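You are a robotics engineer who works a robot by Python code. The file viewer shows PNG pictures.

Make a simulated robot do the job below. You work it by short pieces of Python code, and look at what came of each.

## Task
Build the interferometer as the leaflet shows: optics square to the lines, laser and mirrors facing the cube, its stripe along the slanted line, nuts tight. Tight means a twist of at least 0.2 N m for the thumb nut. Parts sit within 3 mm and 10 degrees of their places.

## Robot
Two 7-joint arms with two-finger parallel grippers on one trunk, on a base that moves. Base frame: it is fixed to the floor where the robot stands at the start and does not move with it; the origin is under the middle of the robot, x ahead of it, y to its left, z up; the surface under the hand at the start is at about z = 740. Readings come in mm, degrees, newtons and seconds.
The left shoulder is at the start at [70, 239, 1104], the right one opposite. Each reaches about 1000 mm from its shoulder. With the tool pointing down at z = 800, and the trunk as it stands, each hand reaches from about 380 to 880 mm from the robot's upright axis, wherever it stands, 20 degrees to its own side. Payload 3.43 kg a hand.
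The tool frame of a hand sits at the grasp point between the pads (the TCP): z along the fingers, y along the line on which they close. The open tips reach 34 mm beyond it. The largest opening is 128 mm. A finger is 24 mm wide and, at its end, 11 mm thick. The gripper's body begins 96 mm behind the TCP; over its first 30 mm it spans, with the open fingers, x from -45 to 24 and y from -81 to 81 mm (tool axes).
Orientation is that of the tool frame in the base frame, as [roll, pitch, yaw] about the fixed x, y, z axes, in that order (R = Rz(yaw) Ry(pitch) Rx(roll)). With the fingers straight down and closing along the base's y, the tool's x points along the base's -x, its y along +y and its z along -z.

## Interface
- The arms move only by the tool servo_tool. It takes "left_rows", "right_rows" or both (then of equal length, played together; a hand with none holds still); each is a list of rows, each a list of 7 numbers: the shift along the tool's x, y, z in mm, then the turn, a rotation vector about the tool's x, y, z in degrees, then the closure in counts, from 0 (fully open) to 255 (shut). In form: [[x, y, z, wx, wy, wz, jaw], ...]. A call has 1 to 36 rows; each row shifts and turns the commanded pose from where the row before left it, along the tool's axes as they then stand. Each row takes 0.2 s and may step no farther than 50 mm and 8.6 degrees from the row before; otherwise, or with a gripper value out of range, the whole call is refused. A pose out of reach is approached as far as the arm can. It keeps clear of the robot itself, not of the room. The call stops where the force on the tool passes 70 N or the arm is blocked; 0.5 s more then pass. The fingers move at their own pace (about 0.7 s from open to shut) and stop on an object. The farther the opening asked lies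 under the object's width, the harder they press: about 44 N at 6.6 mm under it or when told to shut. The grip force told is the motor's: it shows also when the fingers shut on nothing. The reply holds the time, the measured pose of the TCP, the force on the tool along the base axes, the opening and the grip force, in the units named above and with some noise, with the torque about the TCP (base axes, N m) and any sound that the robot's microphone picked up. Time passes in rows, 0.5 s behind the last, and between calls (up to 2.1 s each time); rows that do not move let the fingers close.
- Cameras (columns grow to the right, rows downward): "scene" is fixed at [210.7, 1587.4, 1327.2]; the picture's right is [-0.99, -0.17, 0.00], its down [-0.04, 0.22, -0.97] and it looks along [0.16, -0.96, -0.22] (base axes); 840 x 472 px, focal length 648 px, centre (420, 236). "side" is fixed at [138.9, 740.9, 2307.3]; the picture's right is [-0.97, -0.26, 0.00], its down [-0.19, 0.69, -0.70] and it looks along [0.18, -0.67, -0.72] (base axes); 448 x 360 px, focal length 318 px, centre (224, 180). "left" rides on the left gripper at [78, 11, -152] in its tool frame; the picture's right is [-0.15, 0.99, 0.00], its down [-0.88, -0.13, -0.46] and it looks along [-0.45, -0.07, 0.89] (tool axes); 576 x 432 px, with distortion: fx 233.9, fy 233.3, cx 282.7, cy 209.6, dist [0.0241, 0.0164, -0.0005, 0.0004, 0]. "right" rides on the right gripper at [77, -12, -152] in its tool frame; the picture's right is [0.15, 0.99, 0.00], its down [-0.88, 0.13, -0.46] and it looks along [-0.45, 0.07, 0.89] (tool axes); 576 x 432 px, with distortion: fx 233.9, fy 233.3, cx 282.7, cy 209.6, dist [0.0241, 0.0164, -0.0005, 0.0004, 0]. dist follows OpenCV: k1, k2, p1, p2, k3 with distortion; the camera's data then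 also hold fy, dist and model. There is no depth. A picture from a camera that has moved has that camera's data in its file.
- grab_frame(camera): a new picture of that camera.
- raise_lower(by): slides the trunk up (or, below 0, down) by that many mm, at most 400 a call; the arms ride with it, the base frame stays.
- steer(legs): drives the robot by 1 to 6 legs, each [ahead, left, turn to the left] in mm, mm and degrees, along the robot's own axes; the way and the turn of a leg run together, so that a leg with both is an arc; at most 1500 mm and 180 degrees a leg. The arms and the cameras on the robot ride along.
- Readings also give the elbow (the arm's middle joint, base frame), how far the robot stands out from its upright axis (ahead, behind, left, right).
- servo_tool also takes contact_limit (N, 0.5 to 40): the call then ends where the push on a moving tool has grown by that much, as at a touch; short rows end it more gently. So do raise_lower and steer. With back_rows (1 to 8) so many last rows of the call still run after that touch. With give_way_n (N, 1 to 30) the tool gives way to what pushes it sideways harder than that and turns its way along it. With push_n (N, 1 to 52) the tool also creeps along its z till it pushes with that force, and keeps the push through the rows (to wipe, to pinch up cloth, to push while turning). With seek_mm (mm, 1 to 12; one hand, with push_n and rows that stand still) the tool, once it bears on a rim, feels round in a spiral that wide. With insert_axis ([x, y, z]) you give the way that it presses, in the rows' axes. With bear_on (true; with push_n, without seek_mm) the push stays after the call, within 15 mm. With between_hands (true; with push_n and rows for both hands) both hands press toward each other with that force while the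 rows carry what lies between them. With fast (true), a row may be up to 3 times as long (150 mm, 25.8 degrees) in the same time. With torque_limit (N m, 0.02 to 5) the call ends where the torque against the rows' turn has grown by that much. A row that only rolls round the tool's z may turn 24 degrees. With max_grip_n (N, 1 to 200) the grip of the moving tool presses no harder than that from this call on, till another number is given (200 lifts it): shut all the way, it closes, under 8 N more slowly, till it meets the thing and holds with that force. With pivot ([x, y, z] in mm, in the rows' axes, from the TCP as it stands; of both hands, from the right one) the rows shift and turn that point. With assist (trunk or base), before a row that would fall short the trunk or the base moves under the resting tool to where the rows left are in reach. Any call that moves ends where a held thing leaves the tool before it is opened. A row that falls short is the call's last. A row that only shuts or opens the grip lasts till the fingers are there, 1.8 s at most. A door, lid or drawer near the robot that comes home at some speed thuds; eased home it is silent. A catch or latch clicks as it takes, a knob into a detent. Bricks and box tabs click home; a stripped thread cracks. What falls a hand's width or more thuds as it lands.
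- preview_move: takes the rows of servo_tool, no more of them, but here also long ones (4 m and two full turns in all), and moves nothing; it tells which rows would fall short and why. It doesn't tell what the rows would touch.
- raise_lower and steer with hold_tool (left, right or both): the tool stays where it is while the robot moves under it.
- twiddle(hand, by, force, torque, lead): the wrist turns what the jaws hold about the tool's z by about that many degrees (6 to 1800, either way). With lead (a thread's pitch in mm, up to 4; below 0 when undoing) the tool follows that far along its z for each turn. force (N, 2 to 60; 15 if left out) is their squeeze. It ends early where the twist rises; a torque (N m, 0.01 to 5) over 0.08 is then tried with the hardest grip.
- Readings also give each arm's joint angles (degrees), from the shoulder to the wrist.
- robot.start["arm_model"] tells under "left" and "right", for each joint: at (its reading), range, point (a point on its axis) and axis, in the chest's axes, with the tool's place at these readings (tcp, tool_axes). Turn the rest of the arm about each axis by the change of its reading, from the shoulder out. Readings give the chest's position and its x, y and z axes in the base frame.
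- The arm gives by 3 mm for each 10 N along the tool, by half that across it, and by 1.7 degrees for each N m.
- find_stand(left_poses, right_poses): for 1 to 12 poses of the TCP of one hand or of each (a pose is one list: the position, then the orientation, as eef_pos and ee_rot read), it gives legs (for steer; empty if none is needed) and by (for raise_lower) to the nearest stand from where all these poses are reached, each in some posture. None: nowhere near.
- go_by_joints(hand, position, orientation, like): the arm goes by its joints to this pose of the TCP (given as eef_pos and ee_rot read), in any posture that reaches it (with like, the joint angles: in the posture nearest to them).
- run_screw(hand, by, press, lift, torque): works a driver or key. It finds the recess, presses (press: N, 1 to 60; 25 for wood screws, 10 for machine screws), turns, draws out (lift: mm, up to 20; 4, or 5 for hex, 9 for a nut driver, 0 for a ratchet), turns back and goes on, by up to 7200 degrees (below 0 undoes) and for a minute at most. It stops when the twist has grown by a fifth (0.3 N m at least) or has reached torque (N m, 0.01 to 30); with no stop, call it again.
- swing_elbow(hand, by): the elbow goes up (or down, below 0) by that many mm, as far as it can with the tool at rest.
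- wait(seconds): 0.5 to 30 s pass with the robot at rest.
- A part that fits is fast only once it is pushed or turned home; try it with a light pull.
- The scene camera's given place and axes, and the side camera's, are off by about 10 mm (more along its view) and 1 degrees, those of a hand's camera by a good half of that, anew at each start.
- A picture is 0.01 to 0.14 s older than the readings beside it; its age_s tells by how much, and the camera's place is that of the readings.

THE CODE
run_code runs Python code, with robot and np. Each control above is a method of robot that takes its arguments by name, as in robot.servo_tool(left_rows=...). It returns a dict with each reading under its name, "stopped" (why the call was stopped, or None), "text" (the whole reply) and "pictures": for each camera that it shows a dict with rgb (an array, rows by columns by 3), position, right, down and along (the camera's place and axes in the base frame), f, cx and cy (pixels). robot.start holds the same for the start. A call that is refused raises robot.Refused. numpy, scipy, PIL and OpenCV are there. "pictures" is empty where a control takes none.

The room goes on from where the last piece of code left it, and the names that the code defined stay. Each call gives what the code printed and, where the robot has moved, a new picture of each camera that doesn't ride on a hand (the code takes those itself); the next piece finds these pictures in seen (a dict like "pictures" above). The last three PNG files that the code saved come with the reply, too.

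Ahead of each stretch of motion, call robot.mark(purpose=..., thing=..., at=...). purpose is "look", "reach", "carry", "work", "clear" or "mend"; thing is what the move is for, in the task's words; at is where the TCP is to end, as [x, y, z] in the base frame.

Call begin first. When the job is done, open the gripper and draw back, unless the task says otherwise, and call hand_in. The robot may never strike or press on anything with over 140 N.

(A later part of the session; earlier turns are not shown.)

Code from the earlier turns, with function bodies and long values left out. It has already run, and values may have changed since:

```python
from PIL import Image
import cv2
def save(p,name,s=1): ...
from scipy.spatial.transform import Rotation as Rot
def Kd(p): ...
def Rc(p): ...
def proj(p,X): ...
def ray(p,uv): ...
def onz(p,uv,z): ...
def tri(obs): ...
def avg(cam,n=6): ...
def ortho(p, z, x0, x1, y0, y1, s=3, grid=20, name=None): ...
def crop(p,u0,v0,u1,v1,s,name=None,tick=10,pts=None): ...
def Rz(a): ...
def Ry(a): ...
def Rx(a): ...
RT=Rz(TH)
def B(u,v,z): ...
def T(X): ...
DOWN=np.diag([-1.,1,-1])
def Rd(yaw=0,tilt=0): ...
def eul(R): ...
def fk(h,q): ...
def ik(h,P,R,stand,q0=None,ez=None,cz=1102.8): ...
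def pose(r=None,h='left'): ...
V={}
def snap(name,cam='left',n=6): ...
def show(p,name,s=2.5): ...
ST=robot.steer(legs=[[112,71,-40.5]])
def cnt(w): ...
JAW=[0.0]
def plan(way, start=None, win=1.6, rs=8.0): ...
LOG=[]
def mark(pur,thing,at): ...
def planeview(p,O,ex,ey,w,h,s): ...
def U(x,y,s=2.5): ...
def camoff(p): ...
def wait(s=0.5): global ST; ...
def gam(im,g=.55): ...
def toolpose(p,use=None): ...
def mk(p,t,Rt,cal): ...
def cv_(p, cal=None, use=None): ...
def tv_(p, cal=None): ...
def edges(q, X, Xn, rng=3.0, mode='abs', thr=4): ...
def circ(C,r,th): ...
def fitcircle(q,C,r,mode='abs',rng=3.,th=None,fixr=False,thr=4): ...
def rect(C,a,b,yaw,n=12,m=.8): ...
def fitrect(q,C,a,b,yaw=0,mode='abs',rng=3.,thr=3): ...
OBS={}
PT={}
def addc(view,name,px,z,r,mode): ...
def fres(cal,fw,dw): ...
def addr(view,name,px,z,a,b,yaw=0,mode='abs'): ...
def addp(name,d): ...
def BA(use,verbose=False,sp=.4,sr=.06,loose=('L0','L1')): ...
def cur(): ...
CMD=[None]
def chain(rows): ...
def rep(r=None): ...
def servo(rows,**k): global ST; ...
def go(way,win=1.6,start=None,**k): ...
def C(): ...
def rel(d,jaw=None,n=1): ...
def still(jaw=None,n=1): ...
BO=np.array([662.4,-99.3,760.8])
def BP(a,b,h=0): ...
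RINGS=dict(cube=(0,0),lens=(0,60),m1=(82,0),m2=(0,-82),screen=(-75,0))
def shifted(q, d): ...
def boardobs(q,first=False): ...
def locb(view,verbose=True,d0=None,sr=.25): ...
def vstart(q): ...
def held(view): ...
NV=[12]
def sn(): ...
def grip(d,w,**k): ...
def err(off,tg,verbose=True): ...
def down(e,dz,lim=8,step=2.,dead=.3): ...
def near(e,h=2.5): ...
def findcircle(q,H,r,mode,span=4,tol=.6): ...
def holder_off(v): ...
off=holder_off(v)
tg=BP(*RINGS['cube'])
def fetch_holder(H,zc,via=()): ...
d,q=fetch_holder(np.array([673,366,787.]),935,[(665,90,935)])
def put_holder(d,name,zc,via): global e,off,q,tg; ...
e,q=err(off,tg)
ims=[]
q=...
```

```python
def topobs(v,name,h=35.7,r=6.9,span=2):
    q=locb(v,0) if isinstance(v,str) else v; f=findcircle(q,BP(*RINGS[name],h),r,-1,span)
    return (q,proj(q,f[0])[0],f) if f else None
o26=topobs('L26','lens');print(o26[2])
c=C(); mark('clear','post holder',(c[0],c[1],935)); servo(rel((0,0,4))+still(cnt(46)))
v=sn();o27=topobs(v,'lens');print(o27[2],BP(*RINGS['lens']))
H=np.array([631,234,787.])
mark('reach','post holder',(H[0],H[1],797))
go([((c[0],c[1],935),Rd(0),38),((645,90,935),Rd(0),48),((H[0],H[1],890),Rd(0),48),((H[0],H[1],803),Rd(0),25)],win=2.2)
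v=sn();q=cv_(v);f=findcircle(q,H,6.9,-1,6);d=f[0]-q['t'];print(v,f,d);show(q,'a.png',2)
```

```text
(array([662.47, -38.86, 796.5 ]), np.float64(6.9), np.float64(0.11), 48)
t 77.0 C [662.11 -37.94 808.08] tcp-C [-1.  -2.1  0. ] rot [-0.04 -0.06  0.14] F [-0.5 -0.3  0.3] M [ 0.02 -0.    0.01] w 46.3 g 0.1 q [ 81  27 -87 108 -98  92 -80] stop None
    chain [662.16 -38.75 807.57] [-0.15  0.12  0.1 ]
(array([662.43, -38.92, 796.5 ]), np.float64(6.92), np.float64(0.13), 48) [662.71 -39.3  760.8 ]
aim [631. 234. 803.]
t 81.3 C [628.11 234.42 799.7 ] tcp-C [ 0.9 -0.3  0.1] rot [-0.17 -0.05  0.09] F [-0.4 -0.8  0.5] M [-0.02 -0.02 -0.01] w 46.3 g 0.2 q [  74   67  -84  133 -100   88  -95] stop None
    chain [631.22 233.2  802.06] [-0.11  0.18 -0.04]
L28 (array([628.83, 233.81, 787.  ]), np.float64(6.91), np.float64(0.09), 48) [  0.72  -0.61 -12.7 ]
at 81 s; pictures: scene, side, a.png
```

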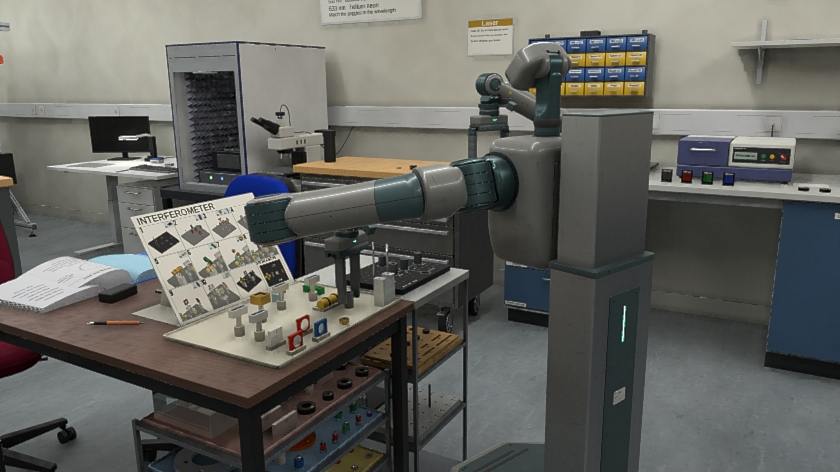

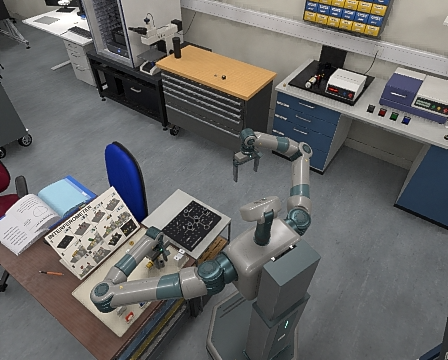

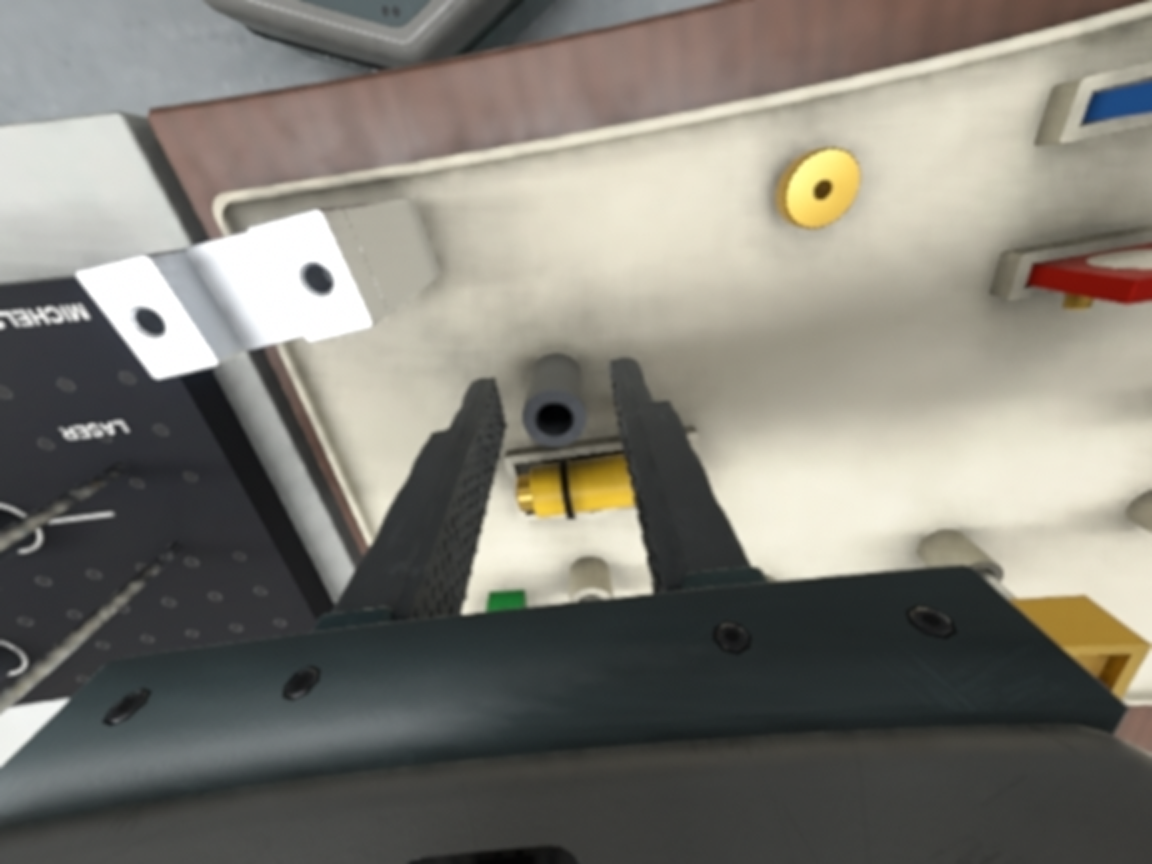

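```python
for v in('L22','L23','L24','L25','L26'): print(v,findcircle(tv_(v),[0,0,11.49],6.9,1,2))
put_holder(d,'screen',885,[(585,70,900)])
for v in('L30','L31','L32'): print(v,findcircle(tv_(v),[0,0,off[2]-43.7],6.9,1,2))
for n in('lens','cube','m2','screen'):
    o=topobs(q,n); print(n,o and (o[2][0]-BP(*RINGS[n]),o[2][1:]))
o=topobs(q,'lens'); print(tri([o[:2],o27[:2]])[0]-BP(0,60))
```

```text
L22 (array([-1.05,  0.  , 11.49]), np.float64(6.91), np.float64(0.19), 48)
L23 (array([ 0.66,  0.27, 11.49]), np.float64(6.74), np.float64(0.18), 48)
L24 (array([ 0.66,  0.25, 11.49]), np.float64(6.75), np.float64(0.17), 48)
L25 (array([ 0.68,  0.2 , 11.49]), np.float64(6.79), np.float64(0.12), 48)
L26 (array([ 0.67,  0.21, 11.49]), np.float64(6.79), np.float64(0.12), 48)
t 82.3 C [630.28 233.65 798.92] tcp-C [-1.1 -1.1 -0.7] rot [-0.13  0.08  0.15] F [-0.4  0.1 -0.4] M [ 0.02 -0.    0.02] w 23.5 g 44.4 q [  74   66  -84  132 -100   88  -95] stop None
    chain [631.72 232.83 800.36] [-0.11  0.18 -0.04]
   > left_mean force: [-0.09, -0.04, -0.06]
in hand (array([ 0.34,  0.12, 11.92]), np.float64(6.86), np.float64(0.2), 48) (array([-0.03, -0.1 , 55.92]), np.float64(12.0), np.float64(0.09), 20)
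aim [586.26 -98.75 827.42]
t 86.4 C [586.92 -99.58 828.85] tcp-C [-1.4  0.1 -0.3] rot [ 0.13  0.09 -0.33] F [ 0.4 -0.2 -0.7] M [ 0.04 -0.06  0.01] w 23.5 g 44.0 q [ 82  17 -86 110 -97  94 -68] stop None
    chain [586.64 -99.43 828.83] [ 0.02  0.1  -0.19]
locb L30 n 26 [] rms 0.23 d [-0.16 -0.13  1.98  0.02 -0.07 -0.04] tcp [586.76 -99.71 830.83] rot [ 0.15  0.02 -0.37]
err [ 0.49 -0.82 14.41]
t 87.3 C [586.43 -98.94 816.88] tcp-C [-0.6  0.3 -0.3] rot [ 0.18  0.21 -0.3 ] F [ 0.7 -0.1 -1.2] M [-0.01 -0.01  0.  ] w 23.5 g 44.1 q [ 81  17 -87 110 -98  94 -68] stop None
    chain [586.3  -98.88 816.92] [ 0.02  0.1  -0.19]
locb L31 n 22 [] rms 0.11 d [-0.61 -0.19  1.95  0.02 -0.05 -0.04] tcp [585.82 -99.13 818.83] rot [ 0.2   0.16 -0.35]
err [-0.59 -0.18  2.41]
t 89.7 C [587.06 -98.54 806.22] tcp-C [-1.1  0.3  1.2] rot [ 0.13  0.12 -0.25] F [0.5 0.6 0.2] M [-0.02  0.02 -0.02] w 23.5 g 44.4 q [ 80  17 -87 110 -99  93 -69] stop stopped in row 9 (left hand): the force on the tool changed by as much as was asked; the commanded pose now lies on the row's line, as far along as the tool got
    chain [586.63 -98.83 800.51] [ 0.02  0.1  -0.19]
   > stopped in row 9 (left hand): the force on the tool changed by as much as was asked; the commanded pose now lies on the row's line, as far along as the tool got
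locb L32 n 19 ['lens'] rms 0.15 d [-1.48 -0.25  2.82  0.05 -0.08 -0.13] tcp [585.58 -98.79 809.04] rot [ 0.18  0.04 -0.38]
err [-0.71  0.14 -7.38]
L30 (array([ 0.39,  0.12, 11.92]), np.float64(6.85), np.float64(0.17), 48)
L31 (array([ 0.4 ,  0.17, 11.92]), np.float64(6.86), np.float64(0.17), 48)
L32 (array([ 0.41,  0.17, 11.92]), np.float64(6.89), np.float64(0.11), 48)
lens (array([-1.43, -0.29, 35.7 ]), (np.float64(6.91), np.float64(0.1), 48))
cube (array([-1.38,  0.04, 35.7 ]), (np.float64(6.74), np.float64(0.15), 48))
m2 (array([-0.92, -3.5 , 35.7 ]), (np.float64(7.23), np.float64(0.56), 19))
screen (array([-0.93,  0.26, 35.7 ]), (np.float64(6.91), np.float64(0.11), 48))
[ 0.72  0.24 33.58]
at 90 s; pictures: scene, side, a.png, b.png
```

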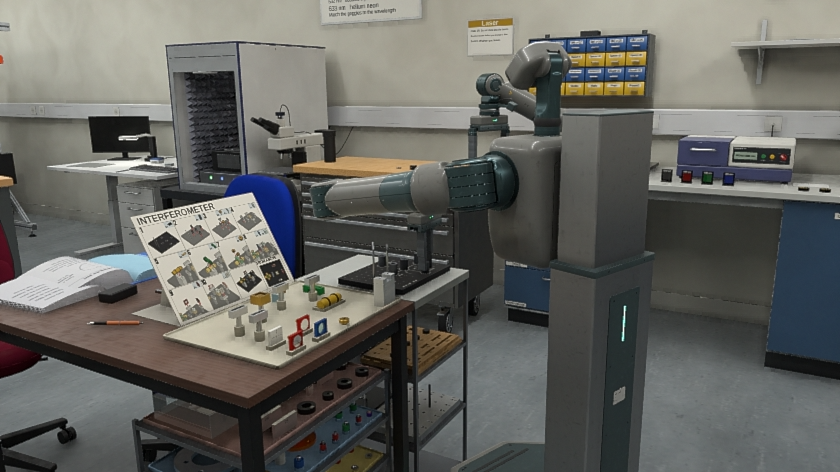

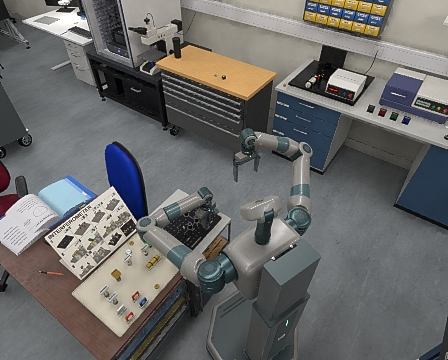

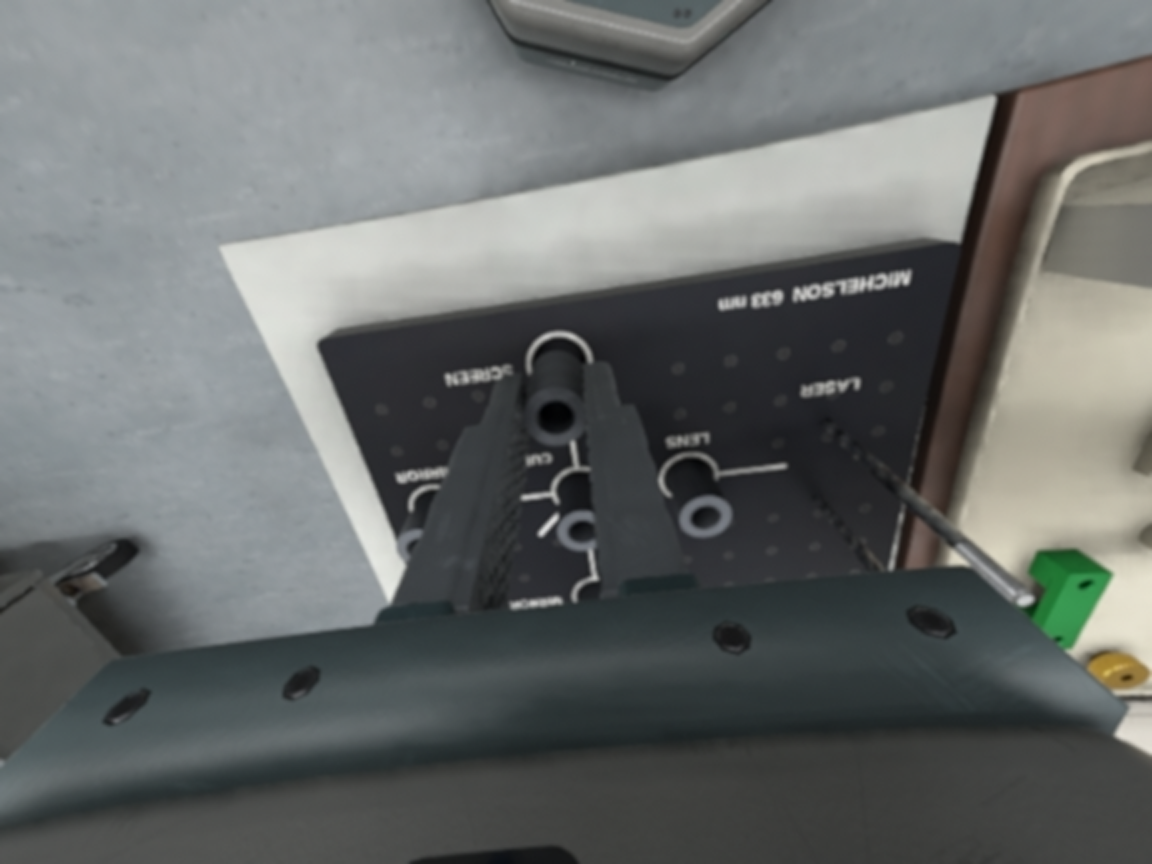

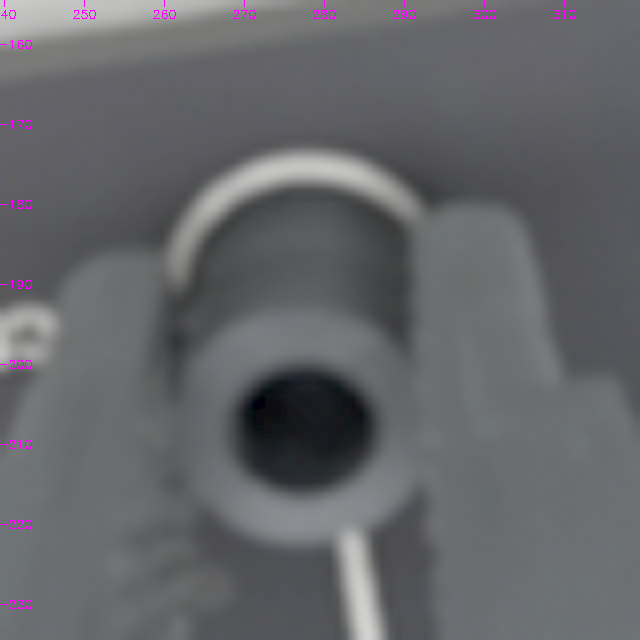

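```python
OBS={k:v for k,v in OBS.items() if k[1] not in('G','M1','M2') and k!=('L0','H2')}
def addc(view,name,px,z,r,mode,tol=1.):
    q=cv_(view); f=findcircle(q,onz(q,px,z)[0],r,mode,2,tol)
    if f is not None and f[2]<.35 and f[3]>30: OBS[view,name]=proj(q,f[0])[0]; PT.setdefault(name,f[0])
    else: print('fail',view,name,f)
def quad(q,pxs,z): 
    X=onz(q,pxs,z); return X.mean(0)
def addm(view,name,pxs,s):
    q=cv_(view); c=quad(q,[U(*p,s) for p in pxs],813); fo=fitrect(q,c,16,48,0,'abs',2); fi=fitrect(q,fo[0],8.5,41,fo[1][2],-1,2)
    print(view,name,fo,'\n      ',fi); OBS[view,name]=proj(q,fi[0])[0]; PT[name]=fi[0]
addc('L16','H3',U(557,398,2),787,6.9,-1);addc('L16','N2',U(604,497,2),757,2.6,-1);addc('L16','Ca',U(452,334,2),764,3.5,-1)
addc('L3_2','Ca',U(133,331),764,3.5,-1);addc('L3_2','Cb',U(199,447),764,3.5,-1);addc('L6','Ca',U(1326,366),764,3.5,-1);addc('L6','Cb',U(1284,466),764,3.5,-1);addc('L6','N2',U(1369,532),757,2.6,-1)
addc('L11','H5',U(564,422,2),787,6.9,-1)
addc('L21','H2',U(553,414,2),787,6.9,-1);addc('L21','H1',U(174,360,2),787,6.9,-1);addc('L21','N1',U(431,118,2),757,2.6,-1)
addc('L28','H1',U(554,416,2),787,6.9,-1);addc('L28','N1',U(822,188,2),757,2.6,-1);addc('L28','Va',U(150,322,2),820,3.5,-1);addc('L28','Vb',U(317,278,2),820,3.5,-1)
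addc('L1','Vb',U(851,134),820,3.5,-1);addc('L0','N1',U(538,450,2),757,2.6,-1)
addm('L16','M1',[(486,289),(648,263),(650,316),(497,340)],2);addm('L16','M2',[(813,330),(984,306),(972,355),(808,378)],2)
addm('L21','M3',[(948,394),(1130,371),(1108,419),(938,436)],2)
addm('L3_2','M2',[(383,312),(530,288),(541,338),(402,361)],2.5);addm('L3_2','M1',[(22,260),(180,238),(213,292),(60,312)],2.5);addm('L3_2','M4',[(1000,43),(1203,-2),(1188,70),(994,118)],2.5)
addm('L4b','M2',[(218,371),(432,338),(456,408),(254,438)],2.5)
addm('L1','M1',[(997,428),(1079,391),(1086,411),(1005,447)],2.5);addm('L1','M2',[(1177,390),(1275,349),(1281,370),(1184,411)],2.5)
PT.pop('G',None)
for v in('L7','L13','L18','L23','L25'):
    for o in locb(v,0)['ob']:
        if o[0]!='d' and not(v in('L23','L25') and o[0]=='m2'): OBS[v,o[0]]=o[2]
addc('L18','Ca',U(1132,486,2),764,3.5,-1);addc('L18','Cb',U(1092,555,2),764,3.5,-1);addc('L23','Ca',U(1004,498,2),764,3.5,-1);addc('L23','N2',U(1053,610,2),757,2.6,-1)
c3,P3=BA('cam',1,sp=1.2,sr=.08,loose=('L0','L1'))
```

```text
fail L28 Va (array([568.37, 136.45, 820.  ]), np.float64(3.43), np.float64(0.37), 48)
L16 M1 (array([752.82, 232.64, 813.  ]), array([15.58, 47.08,  0.76]), np.float64(0.15), array([12, 12, 12, 12])) 
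       (array([752.92, 232.86, 813.  ]), array([ 8.43, 39.91,  0.69]), np.float64(0.08), array([12, 12, 12, 12]))
L16 M2 (array([779.28, 327.1 , 813.  ]), array([15.67, 46.63,  0.82]), np.float64(0.11), array([12, 12, 12, 12])) 
       (array([779.44, 327.39, 813.  ]), array([ 8.32, 39.77,  0.53]), np.float64(0.07), array([12, 12, 12, 12]))
L21 M3 (array([678.15, 514.11, 813.  ]), array([15.84, 47.12,  0.54]), np.float64(0.16), array([12, 12, 12, 12])) 
       (array([678.37, 514.47, 813.  ]), array([ 8.09, 39.83,  0.7 ]), np.float64(0.1), array([12, 12, 12, 12]))
L3_2 M2 (array([782.87, 329.46, 813.  ]), array([15.95, 48.  ,  0.9 ]), np.float64(0.1), array([12, 12, 12, 12])) 
       (array([783.03, 329.4 , 813.  ]), array([ 8.59, 39.86,  0.54]), np.float64(0.16), array([12,  4, 12, 12]))
L3_2 M1 (array([756.37, 233.86, 813.  ]), array([15.77, 47.9 ,  0.6 ]), np.float64(0.2), array([12, 12, 12, 12])) 
       (array([756.18, 233.61, 813.  ]), array([ 8.23, 39.91,  0.84]), np.float64(0.13), array([ 7,  5, 12, 12]))
L3_2 M4 (array([745.18, 515.34, 813.  ]), array([15.68, 47.33,  1.13]), np.float64(0.25), array([12,  9,  7, 12])) 
       (array([745.13, 515.61, 813.  ]), array([ 8.4 , 40.14,  0.48]), np.float64(0.08), array([ 4, 12, 12,  8]))
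L4b M2 (array([781.75, 331.57, 813.  ]), array([15.59, 47.3 ,  0.65]), np.float64(0.1), array([12, 12, 12, 12])) 
       (array([781.93, 331.4 , 813.  ]), array([ 8.28, 39.7 ,  0.49]), np.float64(0.07), array([12,  4,  7, 12]))
L1 M1 (array([752.54, 230.93, 813.  ]), array([17.75, 44.51, -0.43]), np.float64(0.18), array([ 4, 10, 12, 12])) 
       (array([752.54, 233.15, 813.  ]), array([ 7.19, 39.84,  0.22]), np.float64(0.09), array([12, 12, 12, 12]))
L1 M2 (array([776.86, 328.54, 813.  ]), array([12.35, 47.77,  0.73]), np.float64(0.13), array([12,  6, 12, 12])) 
       (array([779.45, 328.76, 813.  ]), array([ 7.2 , 39.57,  0.48]), np.float64(0.11), array([12, 12, 12, 12]))
cam cost 25.5 n 81 cal [ 0.1   4.94  6.81  0.01  0.04  0.27 11.49  0.64] sd [0.79 0.42 0.88 0.11 0.22 0.07]
   L0 [ 0.26  0.55  0.97  0.01 -0.1   0.03]
   L1 [-1.38  0.14  0.31 -0.11 -0.25  0.08]
   L11 [-0.78  0.09 -0.4  -0.    0.    0.  ]
   L13 [ 0.3  -0.06 -0.12 -0.    0.   -0.01]
   L16 [0.46 0.86 0.21 0.02 0.01 0.  ]
   L18 [ 1.11 -0.36  0.11  0.   -0.01  0.04]
   L2 [-0.9  -1.    0.05 -0.03  0.02 -0.04]
   L21 [ 0.29  0.58 -0.26  0.   -0.   -0.  ]
   L23 [ 0.11 -0.31  0.61  0.01 -0.01 -0.02]
   L25 [ 0.09 -0.54  0.2  -0.    0.    0.  ]
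   L28 [ 1.43 -0.07  0.54  0.    0.   -0.  ]
   L3_2 [-1.05  1.02 -0.57 -0.01 -0.02 -0.04]
   L4b [-0.44 -0.02  0.07  0.06  0.02  0.03]
   L6 [ 0.31 -0.07 -0.91 -0.03  0.01 -0.06]
   L7 [-0.71 -0.15  0.29  0.    0.    0.01]
   H1 [631.2  233.52 785.81]
   H2 [674.46 364.99 786.2 ]
   H3 [795.94 223.04 785.18]
   H4 [841.75 398.38 786.  ]
   H5 [862.2  537.53 786.39]
   cube [662.4  -99.19 759.29]
   lens [663.03 -39.16 759.45]
   screen [586.42 -98.33 759.52]
   m1 [ 744.34 -100.14  759.23]
   M1 [753.94 233.85 811.24]
   M2 [781.52 330.1  811.06]
   Va [569.34 135.5  819.94]
   lf1 [915.59 123.31 743.48]
   lf2 [919.33 544.16 743.46]
   lf3 [920.89 139.41 753.43]
   lf4 [923.03 224.39 751.47]
   lf5 [958.89 135.21 808.2 ]
   lf6 [955.87 224.9  812.11]
   N2 [866.6  235.18 756.91]
   m2 [ 661.54 -181.2   759.15]
   Ca [770.45 182.2  762.53]
   Cb [818.31 179.42 762.49]
   N1 [568.92 339.29 757.77]
   Vb [564.52 183.22 819.88]
at 90 s; pictures: none, as the robot has not moved
```

```python
CAL=c3;PT.update(P3);BO=np.array([662.4,-99.2,759.3]);BY=-0.62
ZM=811.2
def findrect(q,c,a,b,yaw,mode,span=4,tol=1.2):
    best=None
    for i in np.arange(-span,span+.1,2):
        for j in np.arange(-span,span+.1,2):
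            f=fitrect(q,np.array(c)+[i,j,0],a,b,yaw,mode,2)
            if abs(f[1][0]-a)<tol and abs(f[1][1]-b)<tol*1.5:
                sc=f[2]+(48-f[3].sum())*.02
                if best is None or sc<best[0]: best=(sc,f)
    return best and best[1]
for n,v in(('M3','L21'),('M4','L3_2')): PT[n]=onz(cv_(v),OBS[v,n],ZM)[0];print(n,PT[n])
M=PT['M4']+[-1,1,0];c=C()
mark('clear','post holder',(c[0],c[1],880)); servo(still(cnt(46)))
mark('reach','mirror mount',(M[0],M[1],826))
go([((c[0],c[1],880),Rd(0),38),((585,70,885),Rd(0),48),((M[0],M[1],890),Rd(0),48,cnt(68)),((M[0],M[1],830),Rd(0),22)],win=2.2)
v=sn();q=cv_(v);f=findrect(q,M,8.4,40.3,0,-1);d=f[0]-q['t'];print(v,f,d);show(q,'a.png',2)
crop(q,225,150,335,240,10,'b.png')
```

```text
M3 [680.47 516.63 811.2 ]
M4 [745.35 517.41 811.2 ]
t 90.2 C [587.03 -98.76 806.26] tcp-C [-1.   0.3  1.1] rot [ 0.2   0.15 -0.26] F [-0.2 -0.8  0.2] M [-0.   -0.02 -0.01] w 45.7 g 0.1 q [ 80  17 -87 110 -99  93 -69] stop None
    chain [587.06 -98.54 806.22] [ 0.13  0.12 -0.25]
   > left_mean force: [0.34, -0.03, 0.0]
aim [744.35 518.41 830.  ]
t 95.5 C [741.82 516.88 828.58] tcp-C [-0.8 -0.5  0. ] rot [-0.28 -0.45 -0.17] F [-0.7 -1.5 -0.2] M [-0.01  0.02 -0.03] w 67.6 g 0.1 q [  74   89  -80  101  -91   84 -149] stop None
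    chain [744.28 518.68 829.22] [-0.08 -0.03  0.01]
L33 (array([742.92, 517.35, 811.2 ]), array([ 8.49, 40.15,  0.33]), np.float64(0.06), array([12, 12, 12, 12])) [  1.1    0.47 -17.38]
at 96 s; pictures: scene, side, a.png, b.png
```

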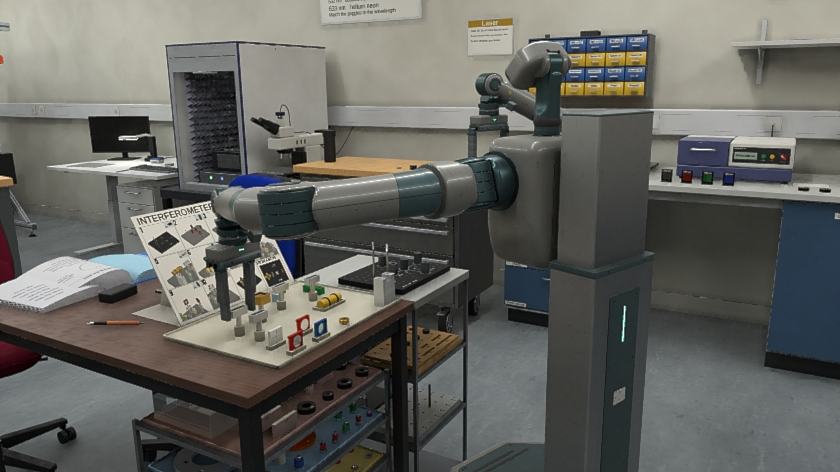

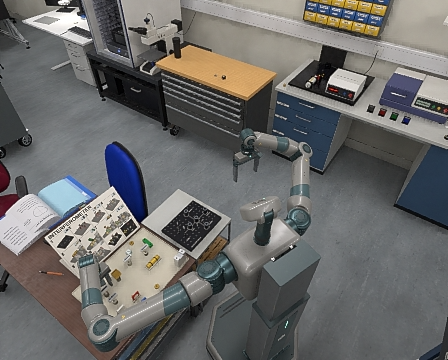

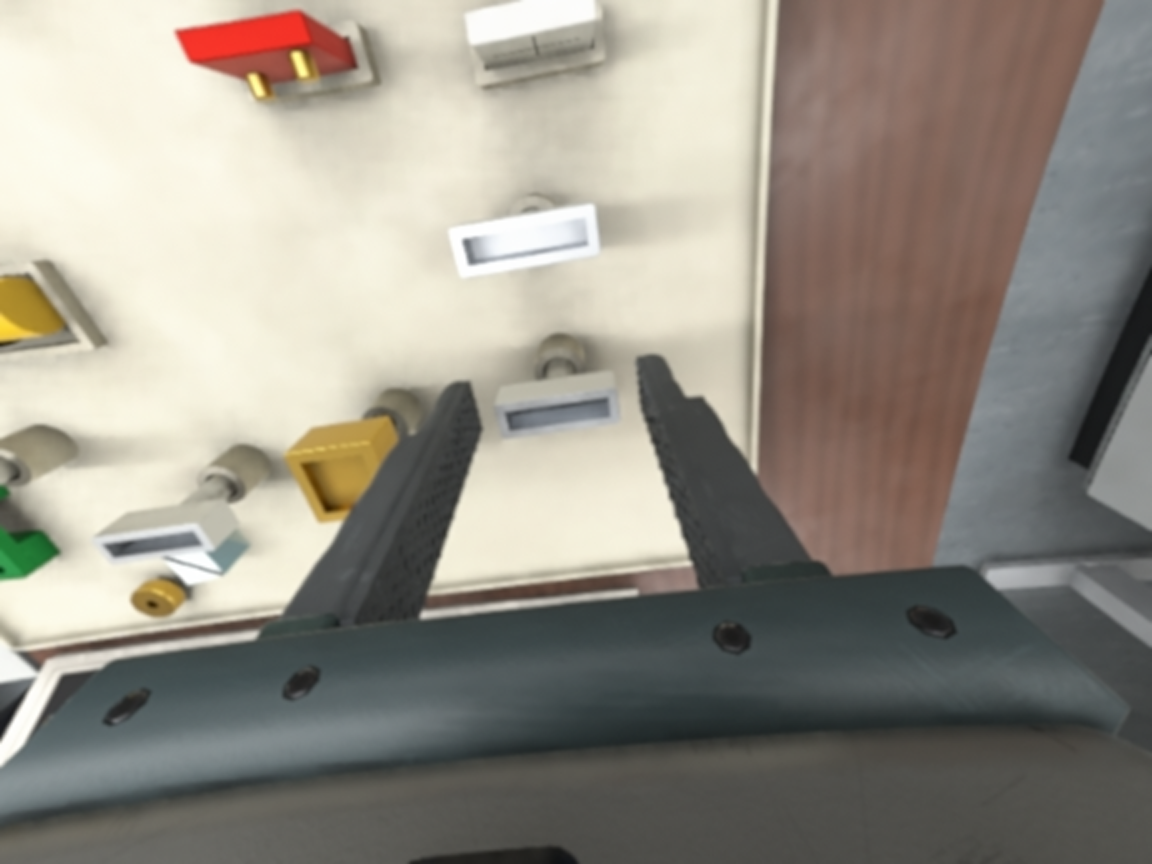

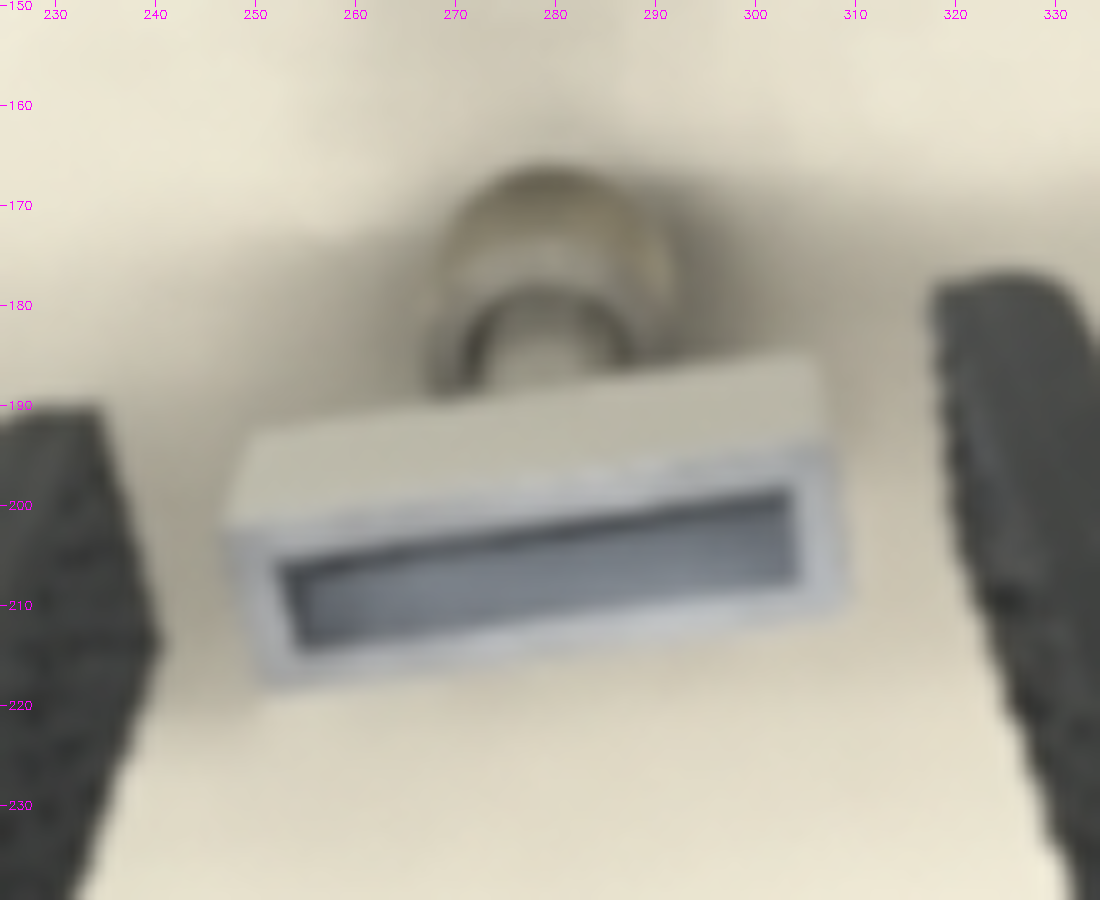

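```python
HT=34.6;ML=68.5
def mount_in(v,zt):
    t=tv_(v); f=findrect(t,[0,0,zt],8.4,40.3,0,1,4,1.5); z=t['position'][2]+(zt-t['position'][2])*40.25/f[1][1]
    print('in hand',f,'z by size',round(z,1)); return f
def overlay(q,X,box,name,s=10,g=.7): Image.fromarray(gam(crop(q,*box,s,pts=proj(q,X)),g)).save(name)
TT=np.linspace(0,6.28,24)
grip((.7,.3,-3),60)
v=sn(); zt=C()[2]-ZM; f=mount_in(v,zt); assert 45<ST['left_grip_width']<50
off=f[0]+[0,0,ML];tg=BP(*RINGS['m1'],HT);tgt=tg+[0,0,16]-DOWN@off;c=C()
mark('carry','mirror mount',tgt-[0,0,50])
go([((c[0],c[1],918),Rd(0),28),((tgt[0],tgt[1],925),Rd(BY),48),(tgt,Rd(BY),16)],win=2.2)
e,q=err(off,tg);v='L%d'%(NV[0]-1);f=mount_in(v,zt);show(q,'a.png',2)
overlay(q,np.r_[circ(tg,6.9,TT),circ(tg,12,TT),circ(q['t']+q['Rt']@off,6,TT)],(235,145,325,230),'b.png',12)
```

```text
t 97.1 C [740.88 516.56 826.74] tcp-C [0.4 0.7 0.1] rot [-0.51 -0.17 -0.14] F [0.6 0.1 0.6] M [-0.06 -0.02  0.  ] w 47.5 g 43.9 q [  74   89  -80  101  -91   84 -149] stop None
    chain [744.96 518.99 826.22] [-0.08 -0.03  0.01]
   > left_mean force: [0.0, -0.25, 0.62]
in hand (array([-0.95, -0.12, 15.54]), array([ 8.49, 40.54,  0.2 ]), np.float64(0.1), array([12, 12, 12, 12])) z by size 14.4
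aim [743.44 -99.97 893.94]
t 102.4 C [747.45 -97.9  887.27] tcp-C [-1.8 -1.2 -1.3] rot [ 0.52 -0.19 -0.53] F [ 0.5  0.1 -0.7] M [-0.   -0.02  0.  ] w 47.5 g 44.0 q [ 86  18 -81  85 -95  98 -95] stop None
    chain [749.26 -98.02 888.71] [ 0.44  0.15 -0.47]
locb L35 n 48 ['cube'] rms 0.1 d [-0.36  0.6  -0.48 -0.03 -0.07 -0.03] tcp [747.09 -97.3  886.79] rot [ 0.49 -0.26 -0.56]
err [4.04 3.37 8.86]
in hand (array([-0.99, -0.06, 15.54]), array([ 8.59, 40.39,  0.09]), np.float64(0.17), array([12,  3, 12, 11])) z by size 15.0
at 102 s; pictures: scene, side, a.png, b.png
```

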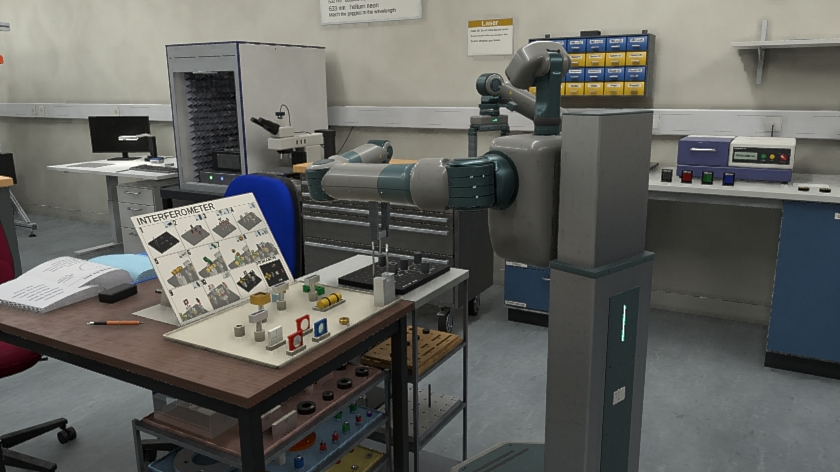

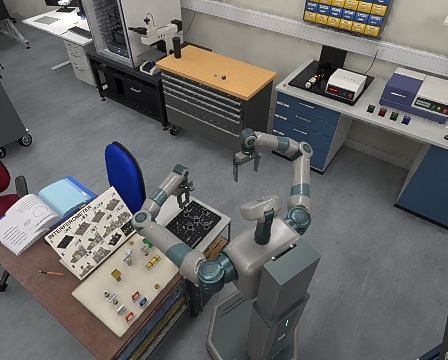

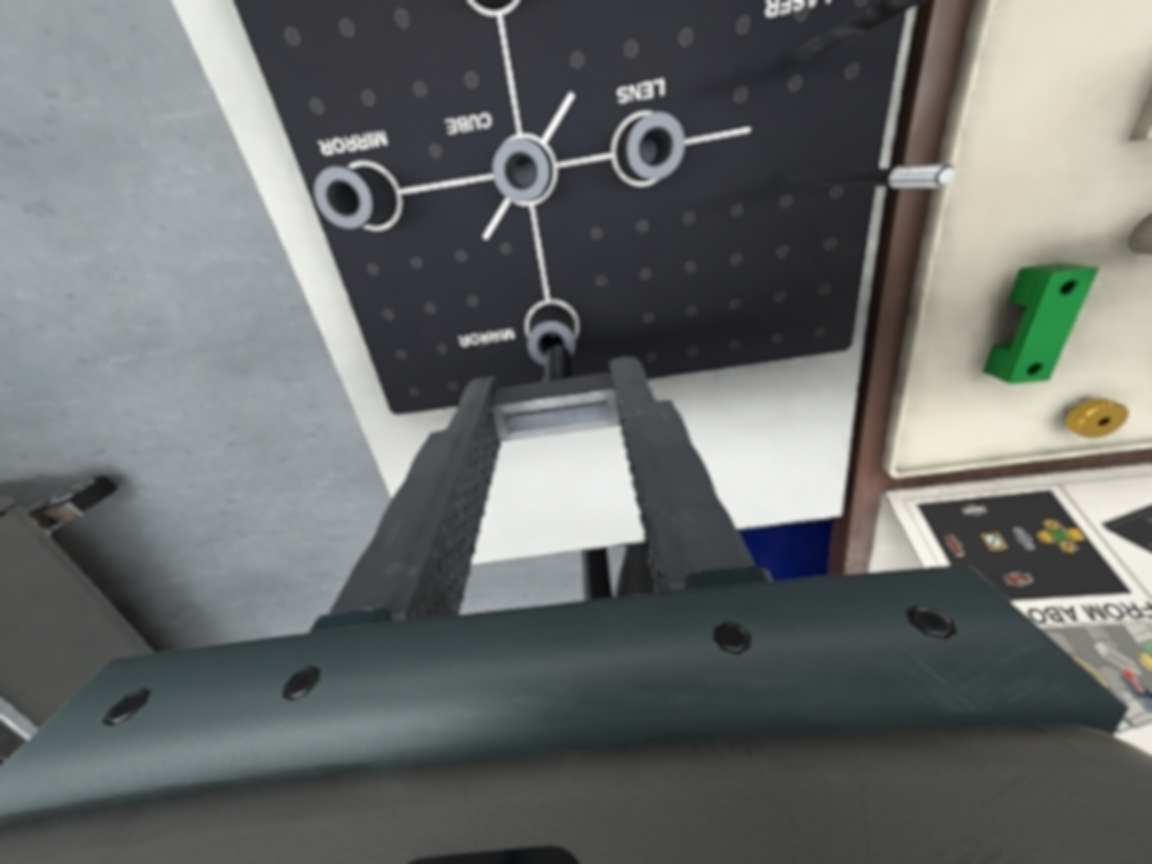

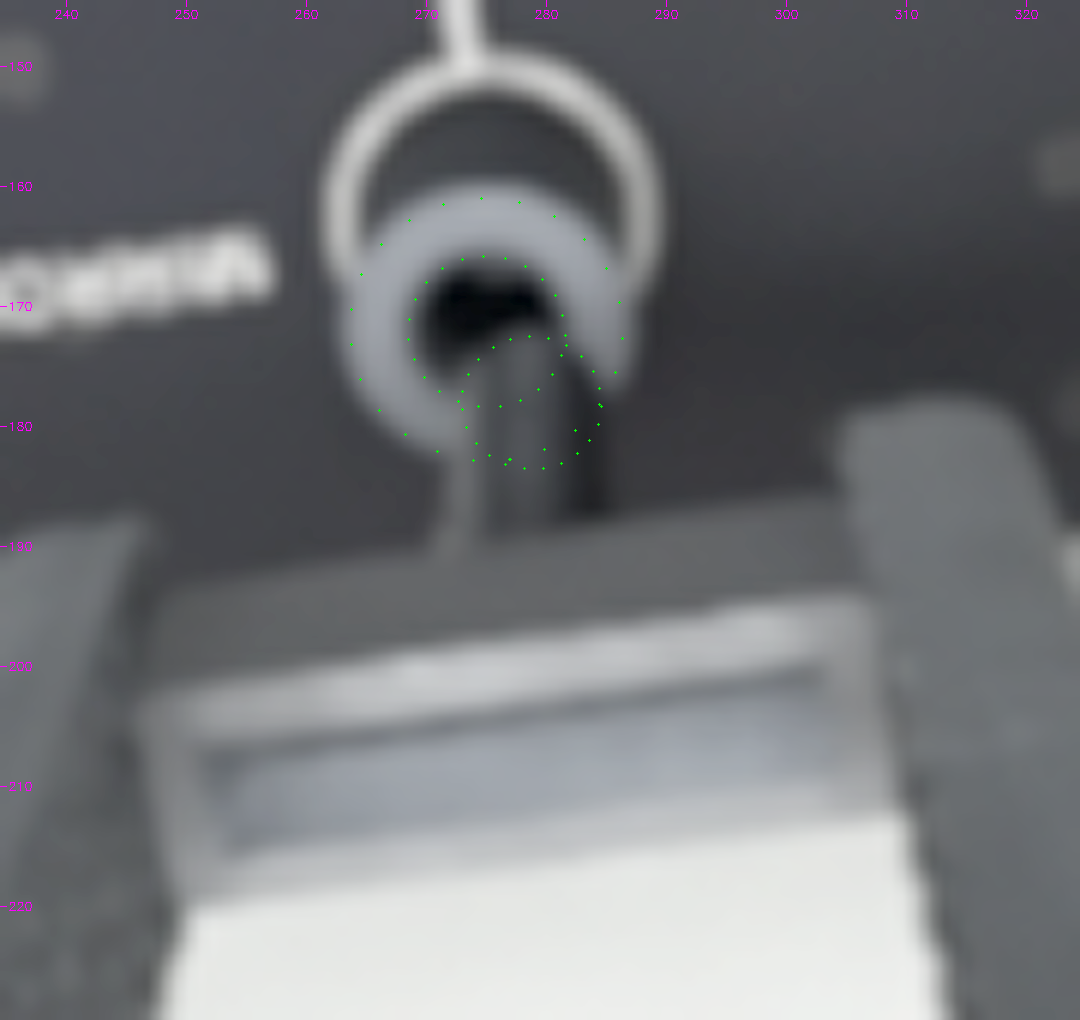

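```python
def blend(a=.3,b=.3):
    p,R=CMD[0];c,Rq=cur(); CMD[0]=(p+a*(c-p),R@Rot.from_rotvec(b*Rot.from_matrix(R.T@Rq).as_rotvec()).as_matrix())
def servo(rows,**k):
    global ST
    old=CMD[0]; chain(rows)
    try: ST=robot.servo_tool(left_rows=rows,**k)
    except Exception: CMD[0]=old; raise
    JAW[0]=rows[-1][6]; LOG.append({a:b for a,b in ST.items() if a!='pictures'}); rep()
    if ST['stopped'] or 'push_n' in k: blend(1,1 if 'measured one' in str(ST['stopped']) else .25)
    elif np.linalg.norm(ST['left_ft_force'])<6: blend(.3,.25)
    return ST
def rep(r=None):
    r=ST if r is None else r
    c,Rq=cur(); e=eul(RT.T@Rq@DOWN)
    print('t',r['time_s'],'C',T(c).round(1),'rot',e,'F',T(r['left_ft_force']).round(1),'M',T(r['left_torque']),'w',r['left_grip_width'],'g',r['left_grasp_force'],'q',np.round(r['left_joint angles']).astype(int),'| chain',T(CMD[0][0]).round(1),eul(RT.T@CMD[0][1]@DOWN))
    for l in r['text'].split('\n'):
        if not l.startswith(('time_s','left_e','left_ft_force:','left_torque','left_gr','left_joint','left joints allow','right_','trunk tr','robot x','stands','chest')): print('   >',l)
def go(way,win=2.2,start=None,**k):
    rows=plan(way,win=win,start=CMD[0] if start is None else start); assert len(rows)<=36,len(rows)
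    if len(rows)>6:
        t=robot.preview_move(left_rows=rows)['text']; assert t.startswith('every row'),t
    print('aim',np.array(way[-1][0],float)); return servo(rows,**k)
def rel(d,jaw=None,n=1,turn=None):
    R=CMD[0][1]; w=np.zeros(3) if turn is None else R.T@B(*turn)/n; rows=[]
    for _ in range(n):
        rows.append([float(x) for x in list(R.T@B(*d)/n)+list(w)+[JAW[0] if jaw is None else jaw]]); R=R@Rot.from_rotvec(w,degrees=True).as_matrix()
    return rows
def down(e,dz,lim=6,step=2.,dead=.2,fast=0):
    d=-e[:2] if np.linalg.norm(e[:2])>dead else np.zeros(2)
    return servo(rel((d[0],d[1],-.5))+rel((0,0,-dz+.5),n=int(np.ceil(dz/step))),contact_limit=lim)
def shrink(e,k=.6):
    e=np.array(e,float); n=np.linalg.norm(e[:2]); e[:2]*=max(.5,(n-k)/max(n,1e-6)); return e
def near(e,h=2.5,turn=None):
    servo(rel((-e[0]*.8,-e[1]*.8,-(e[2]-h)*.55),turn=turn)+rel((-e[0]*.2,-e[1]*.2,-(e[2]-h)*.33))+rel((0,0,-(e[2]-h)*.12)))
blend()
HP={}
for n in('cube','lens','m2'):
    f=findcircle(q,BP(*RINGS[n],HT),6.9,-1,2,.9);print(n,f and f[0]-BP(*RINGS[n],HT),f)
    if f:
        HP[n]=f[0]
        for v2 in('L25','L32'):
            o=topobs(v2,n,HT)
            if o and o[2][2]<.2: print('   tri',v2,tri([o[:2],(q,proj(q,f[0])[0])])[0]-BP(*RINGS[n]))
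def bore(q,c,az=180,w=100):
    th=np.radians(np.linspace(az-w,az+w,30)); a=fitcircle(q,c,6.8,-1,2,th,True); b=fitcircle(q,c,12.1,1,2,th,True); print('bore',a,b); return (a[0]+b[0])/2
HP['m1']=bore(q,tg);tg=HP['m1'];print(tg-BP(82,0,HT))
off=np.array([-.8,-.1,83.7])
e=q['t']+Rz(BY)@DOWN@off-tg; print(e)
near(shrink(e),3,turn=(-.47,0,0));e,q=err(off,tg)
overlay(q,np.r_[circ(tg,6.9,TT),circ(tg,12,TT),circ(q['t']+q['Rt']@off,6,TT)],(255,150,305,200),'b.png',14)
```

```text
cube [0.64 0.14 0.  ] (array([663.04, -99.06, 793.9 ]), np.float64(7.22), np.float64(0.09), 48)
   tri L25 [ 0.58  0.04 33.93]
   tri L32 [ 0.61 -0.05 33.65]
lens [ 0.54 -0.1   0.  ] (array([663.59, -39.31, 793.9 ]), np.float64(7.19), np.float64(0.15), 48)
   tri L25 [ 0.47 -0.16 34.21]
   tri L32 [ 0.52  0.15 33.71]
m2 [-0.25  0.41  0.  ] (array([ 661.26, -180.78,  793.9 ]), np.float64(7.06), np.float64(0.06), 48)
   tri L25 [-0.27  0.01 33.59]
bore (array([744.19, -99.93, 793.9 ]), np.float64(6.8), np.float64(0.07), 30) (array([743.4 , -99.94, 793.9 ]), np.float64(12.1), np.float64(0.43), 28)
[-0.6   0.16  0.  ]
[4.09 2.53 9.19]
t 103.2 C [744.5 -99.5 881.9] rot [-0.05 -0.05 -0.56] F [ 0.3 -0.1 -0.7] M [ 0.01 -0.01 -0.03] w 47.5 g 43.8 q [ 86  18 -81  86 -95  97 -95] | chain [ 745.1 -100.2  882.1] [-0.01  0.04 -0.49]
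locb L36 n 48 ['cube', 'm2'] rms 0.08 d [-0.6  -0.61  0.82 -0.09  0.07 -0.03] tcp [ 743.92 -100.14  882.69] rot [-0.14  0.02 -0.59]
err [ 0.88 -0.52  5.09]
at 103 s; pictures: scene, side, b.png
```

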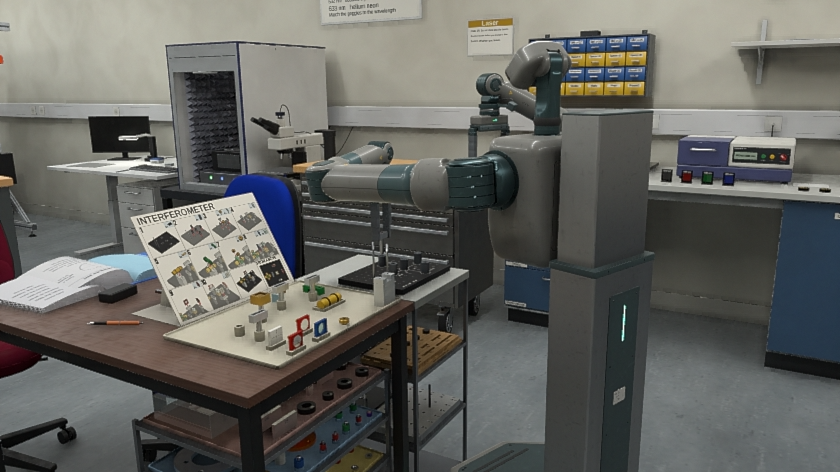

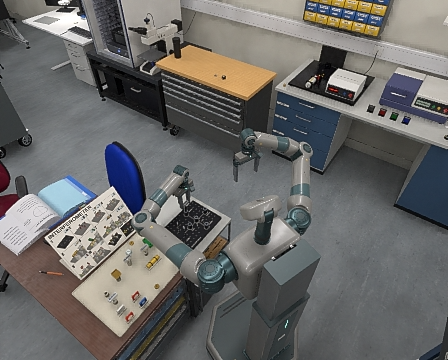

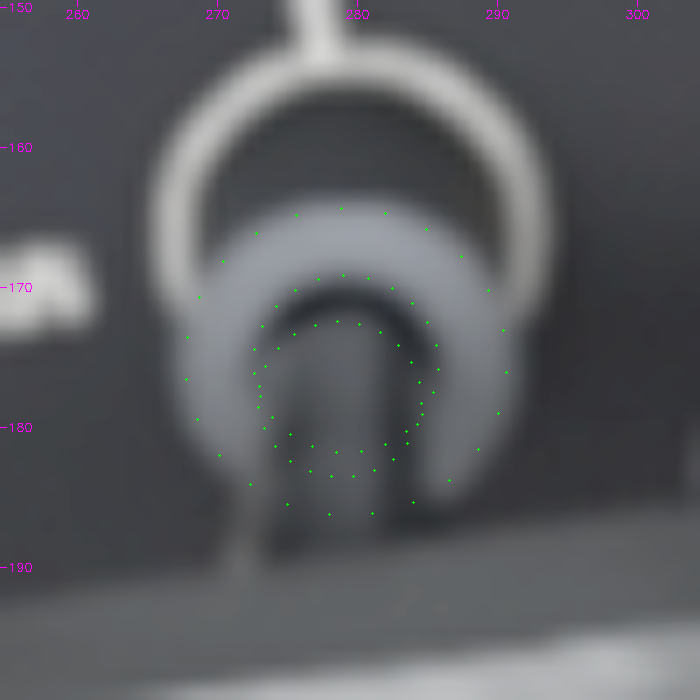

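```python
HT=33.9
for n in HP: HP[n][2]=BO[2]+HT
HP['m1']+=[.2,0,0];HP['m2']+=[0,-.3,0];tg=HP['m1']
def down3(e,segs,lim=6,dead=.2):
    d=-e[:2] if np.linalg.norm(e[:2])>dead else np.zeros(2); rows=rel((d[0],d[1],-.5))
    for L,st in segs: rows+=rel((0,0,-L),n=int(np.ceil(L/st)))
    return servo(rows,contact_limit=lim)
down3(np.array([.45,-.3]),[(12,2),(42,3)]);e,q=err(off,tg);mount_in('L%d'%(NV[0]-1),zt)
overlay(q,np.r_[circ(tg,12,TT)],(235,145,325,230),'b.png',10)
```

```text
t 107.6 C [ 744.9 -101.   840.6] rot [-0.16  0.11 -0.52] F [-0.3 -0.  -0.3] M [ 0.04  0.   -0.01] w 47.5 g 43.2 q [ 83  18 -82  85 -98  94 -95] | chain [744.5 -99.7 827.5] [-0.02  0.02 -0.51]
   > stopped in row 20 (left hand): the force on the tool changed by as much as was asked; the commanded pose now lies on the row's line, as far along as the tool got
locb L37 n 41 [] rms 0.09 d [-0.71  0.71 -0.29  0.08 -0.02 -0.05] tcp [ 744.16 -100.25  840.28] rot [-0.08  0.09 -0.56]
err [  0.83  -0.53 -36.62]
in hand (array([-0.99, -0.05, 15.54]), array([ 8.58, 40.44,  0.04]), np.float64(0.15), array([12,  4, 12, 12])) z by size 14.8
at 108 s; pictures: scene, side, b.png
```

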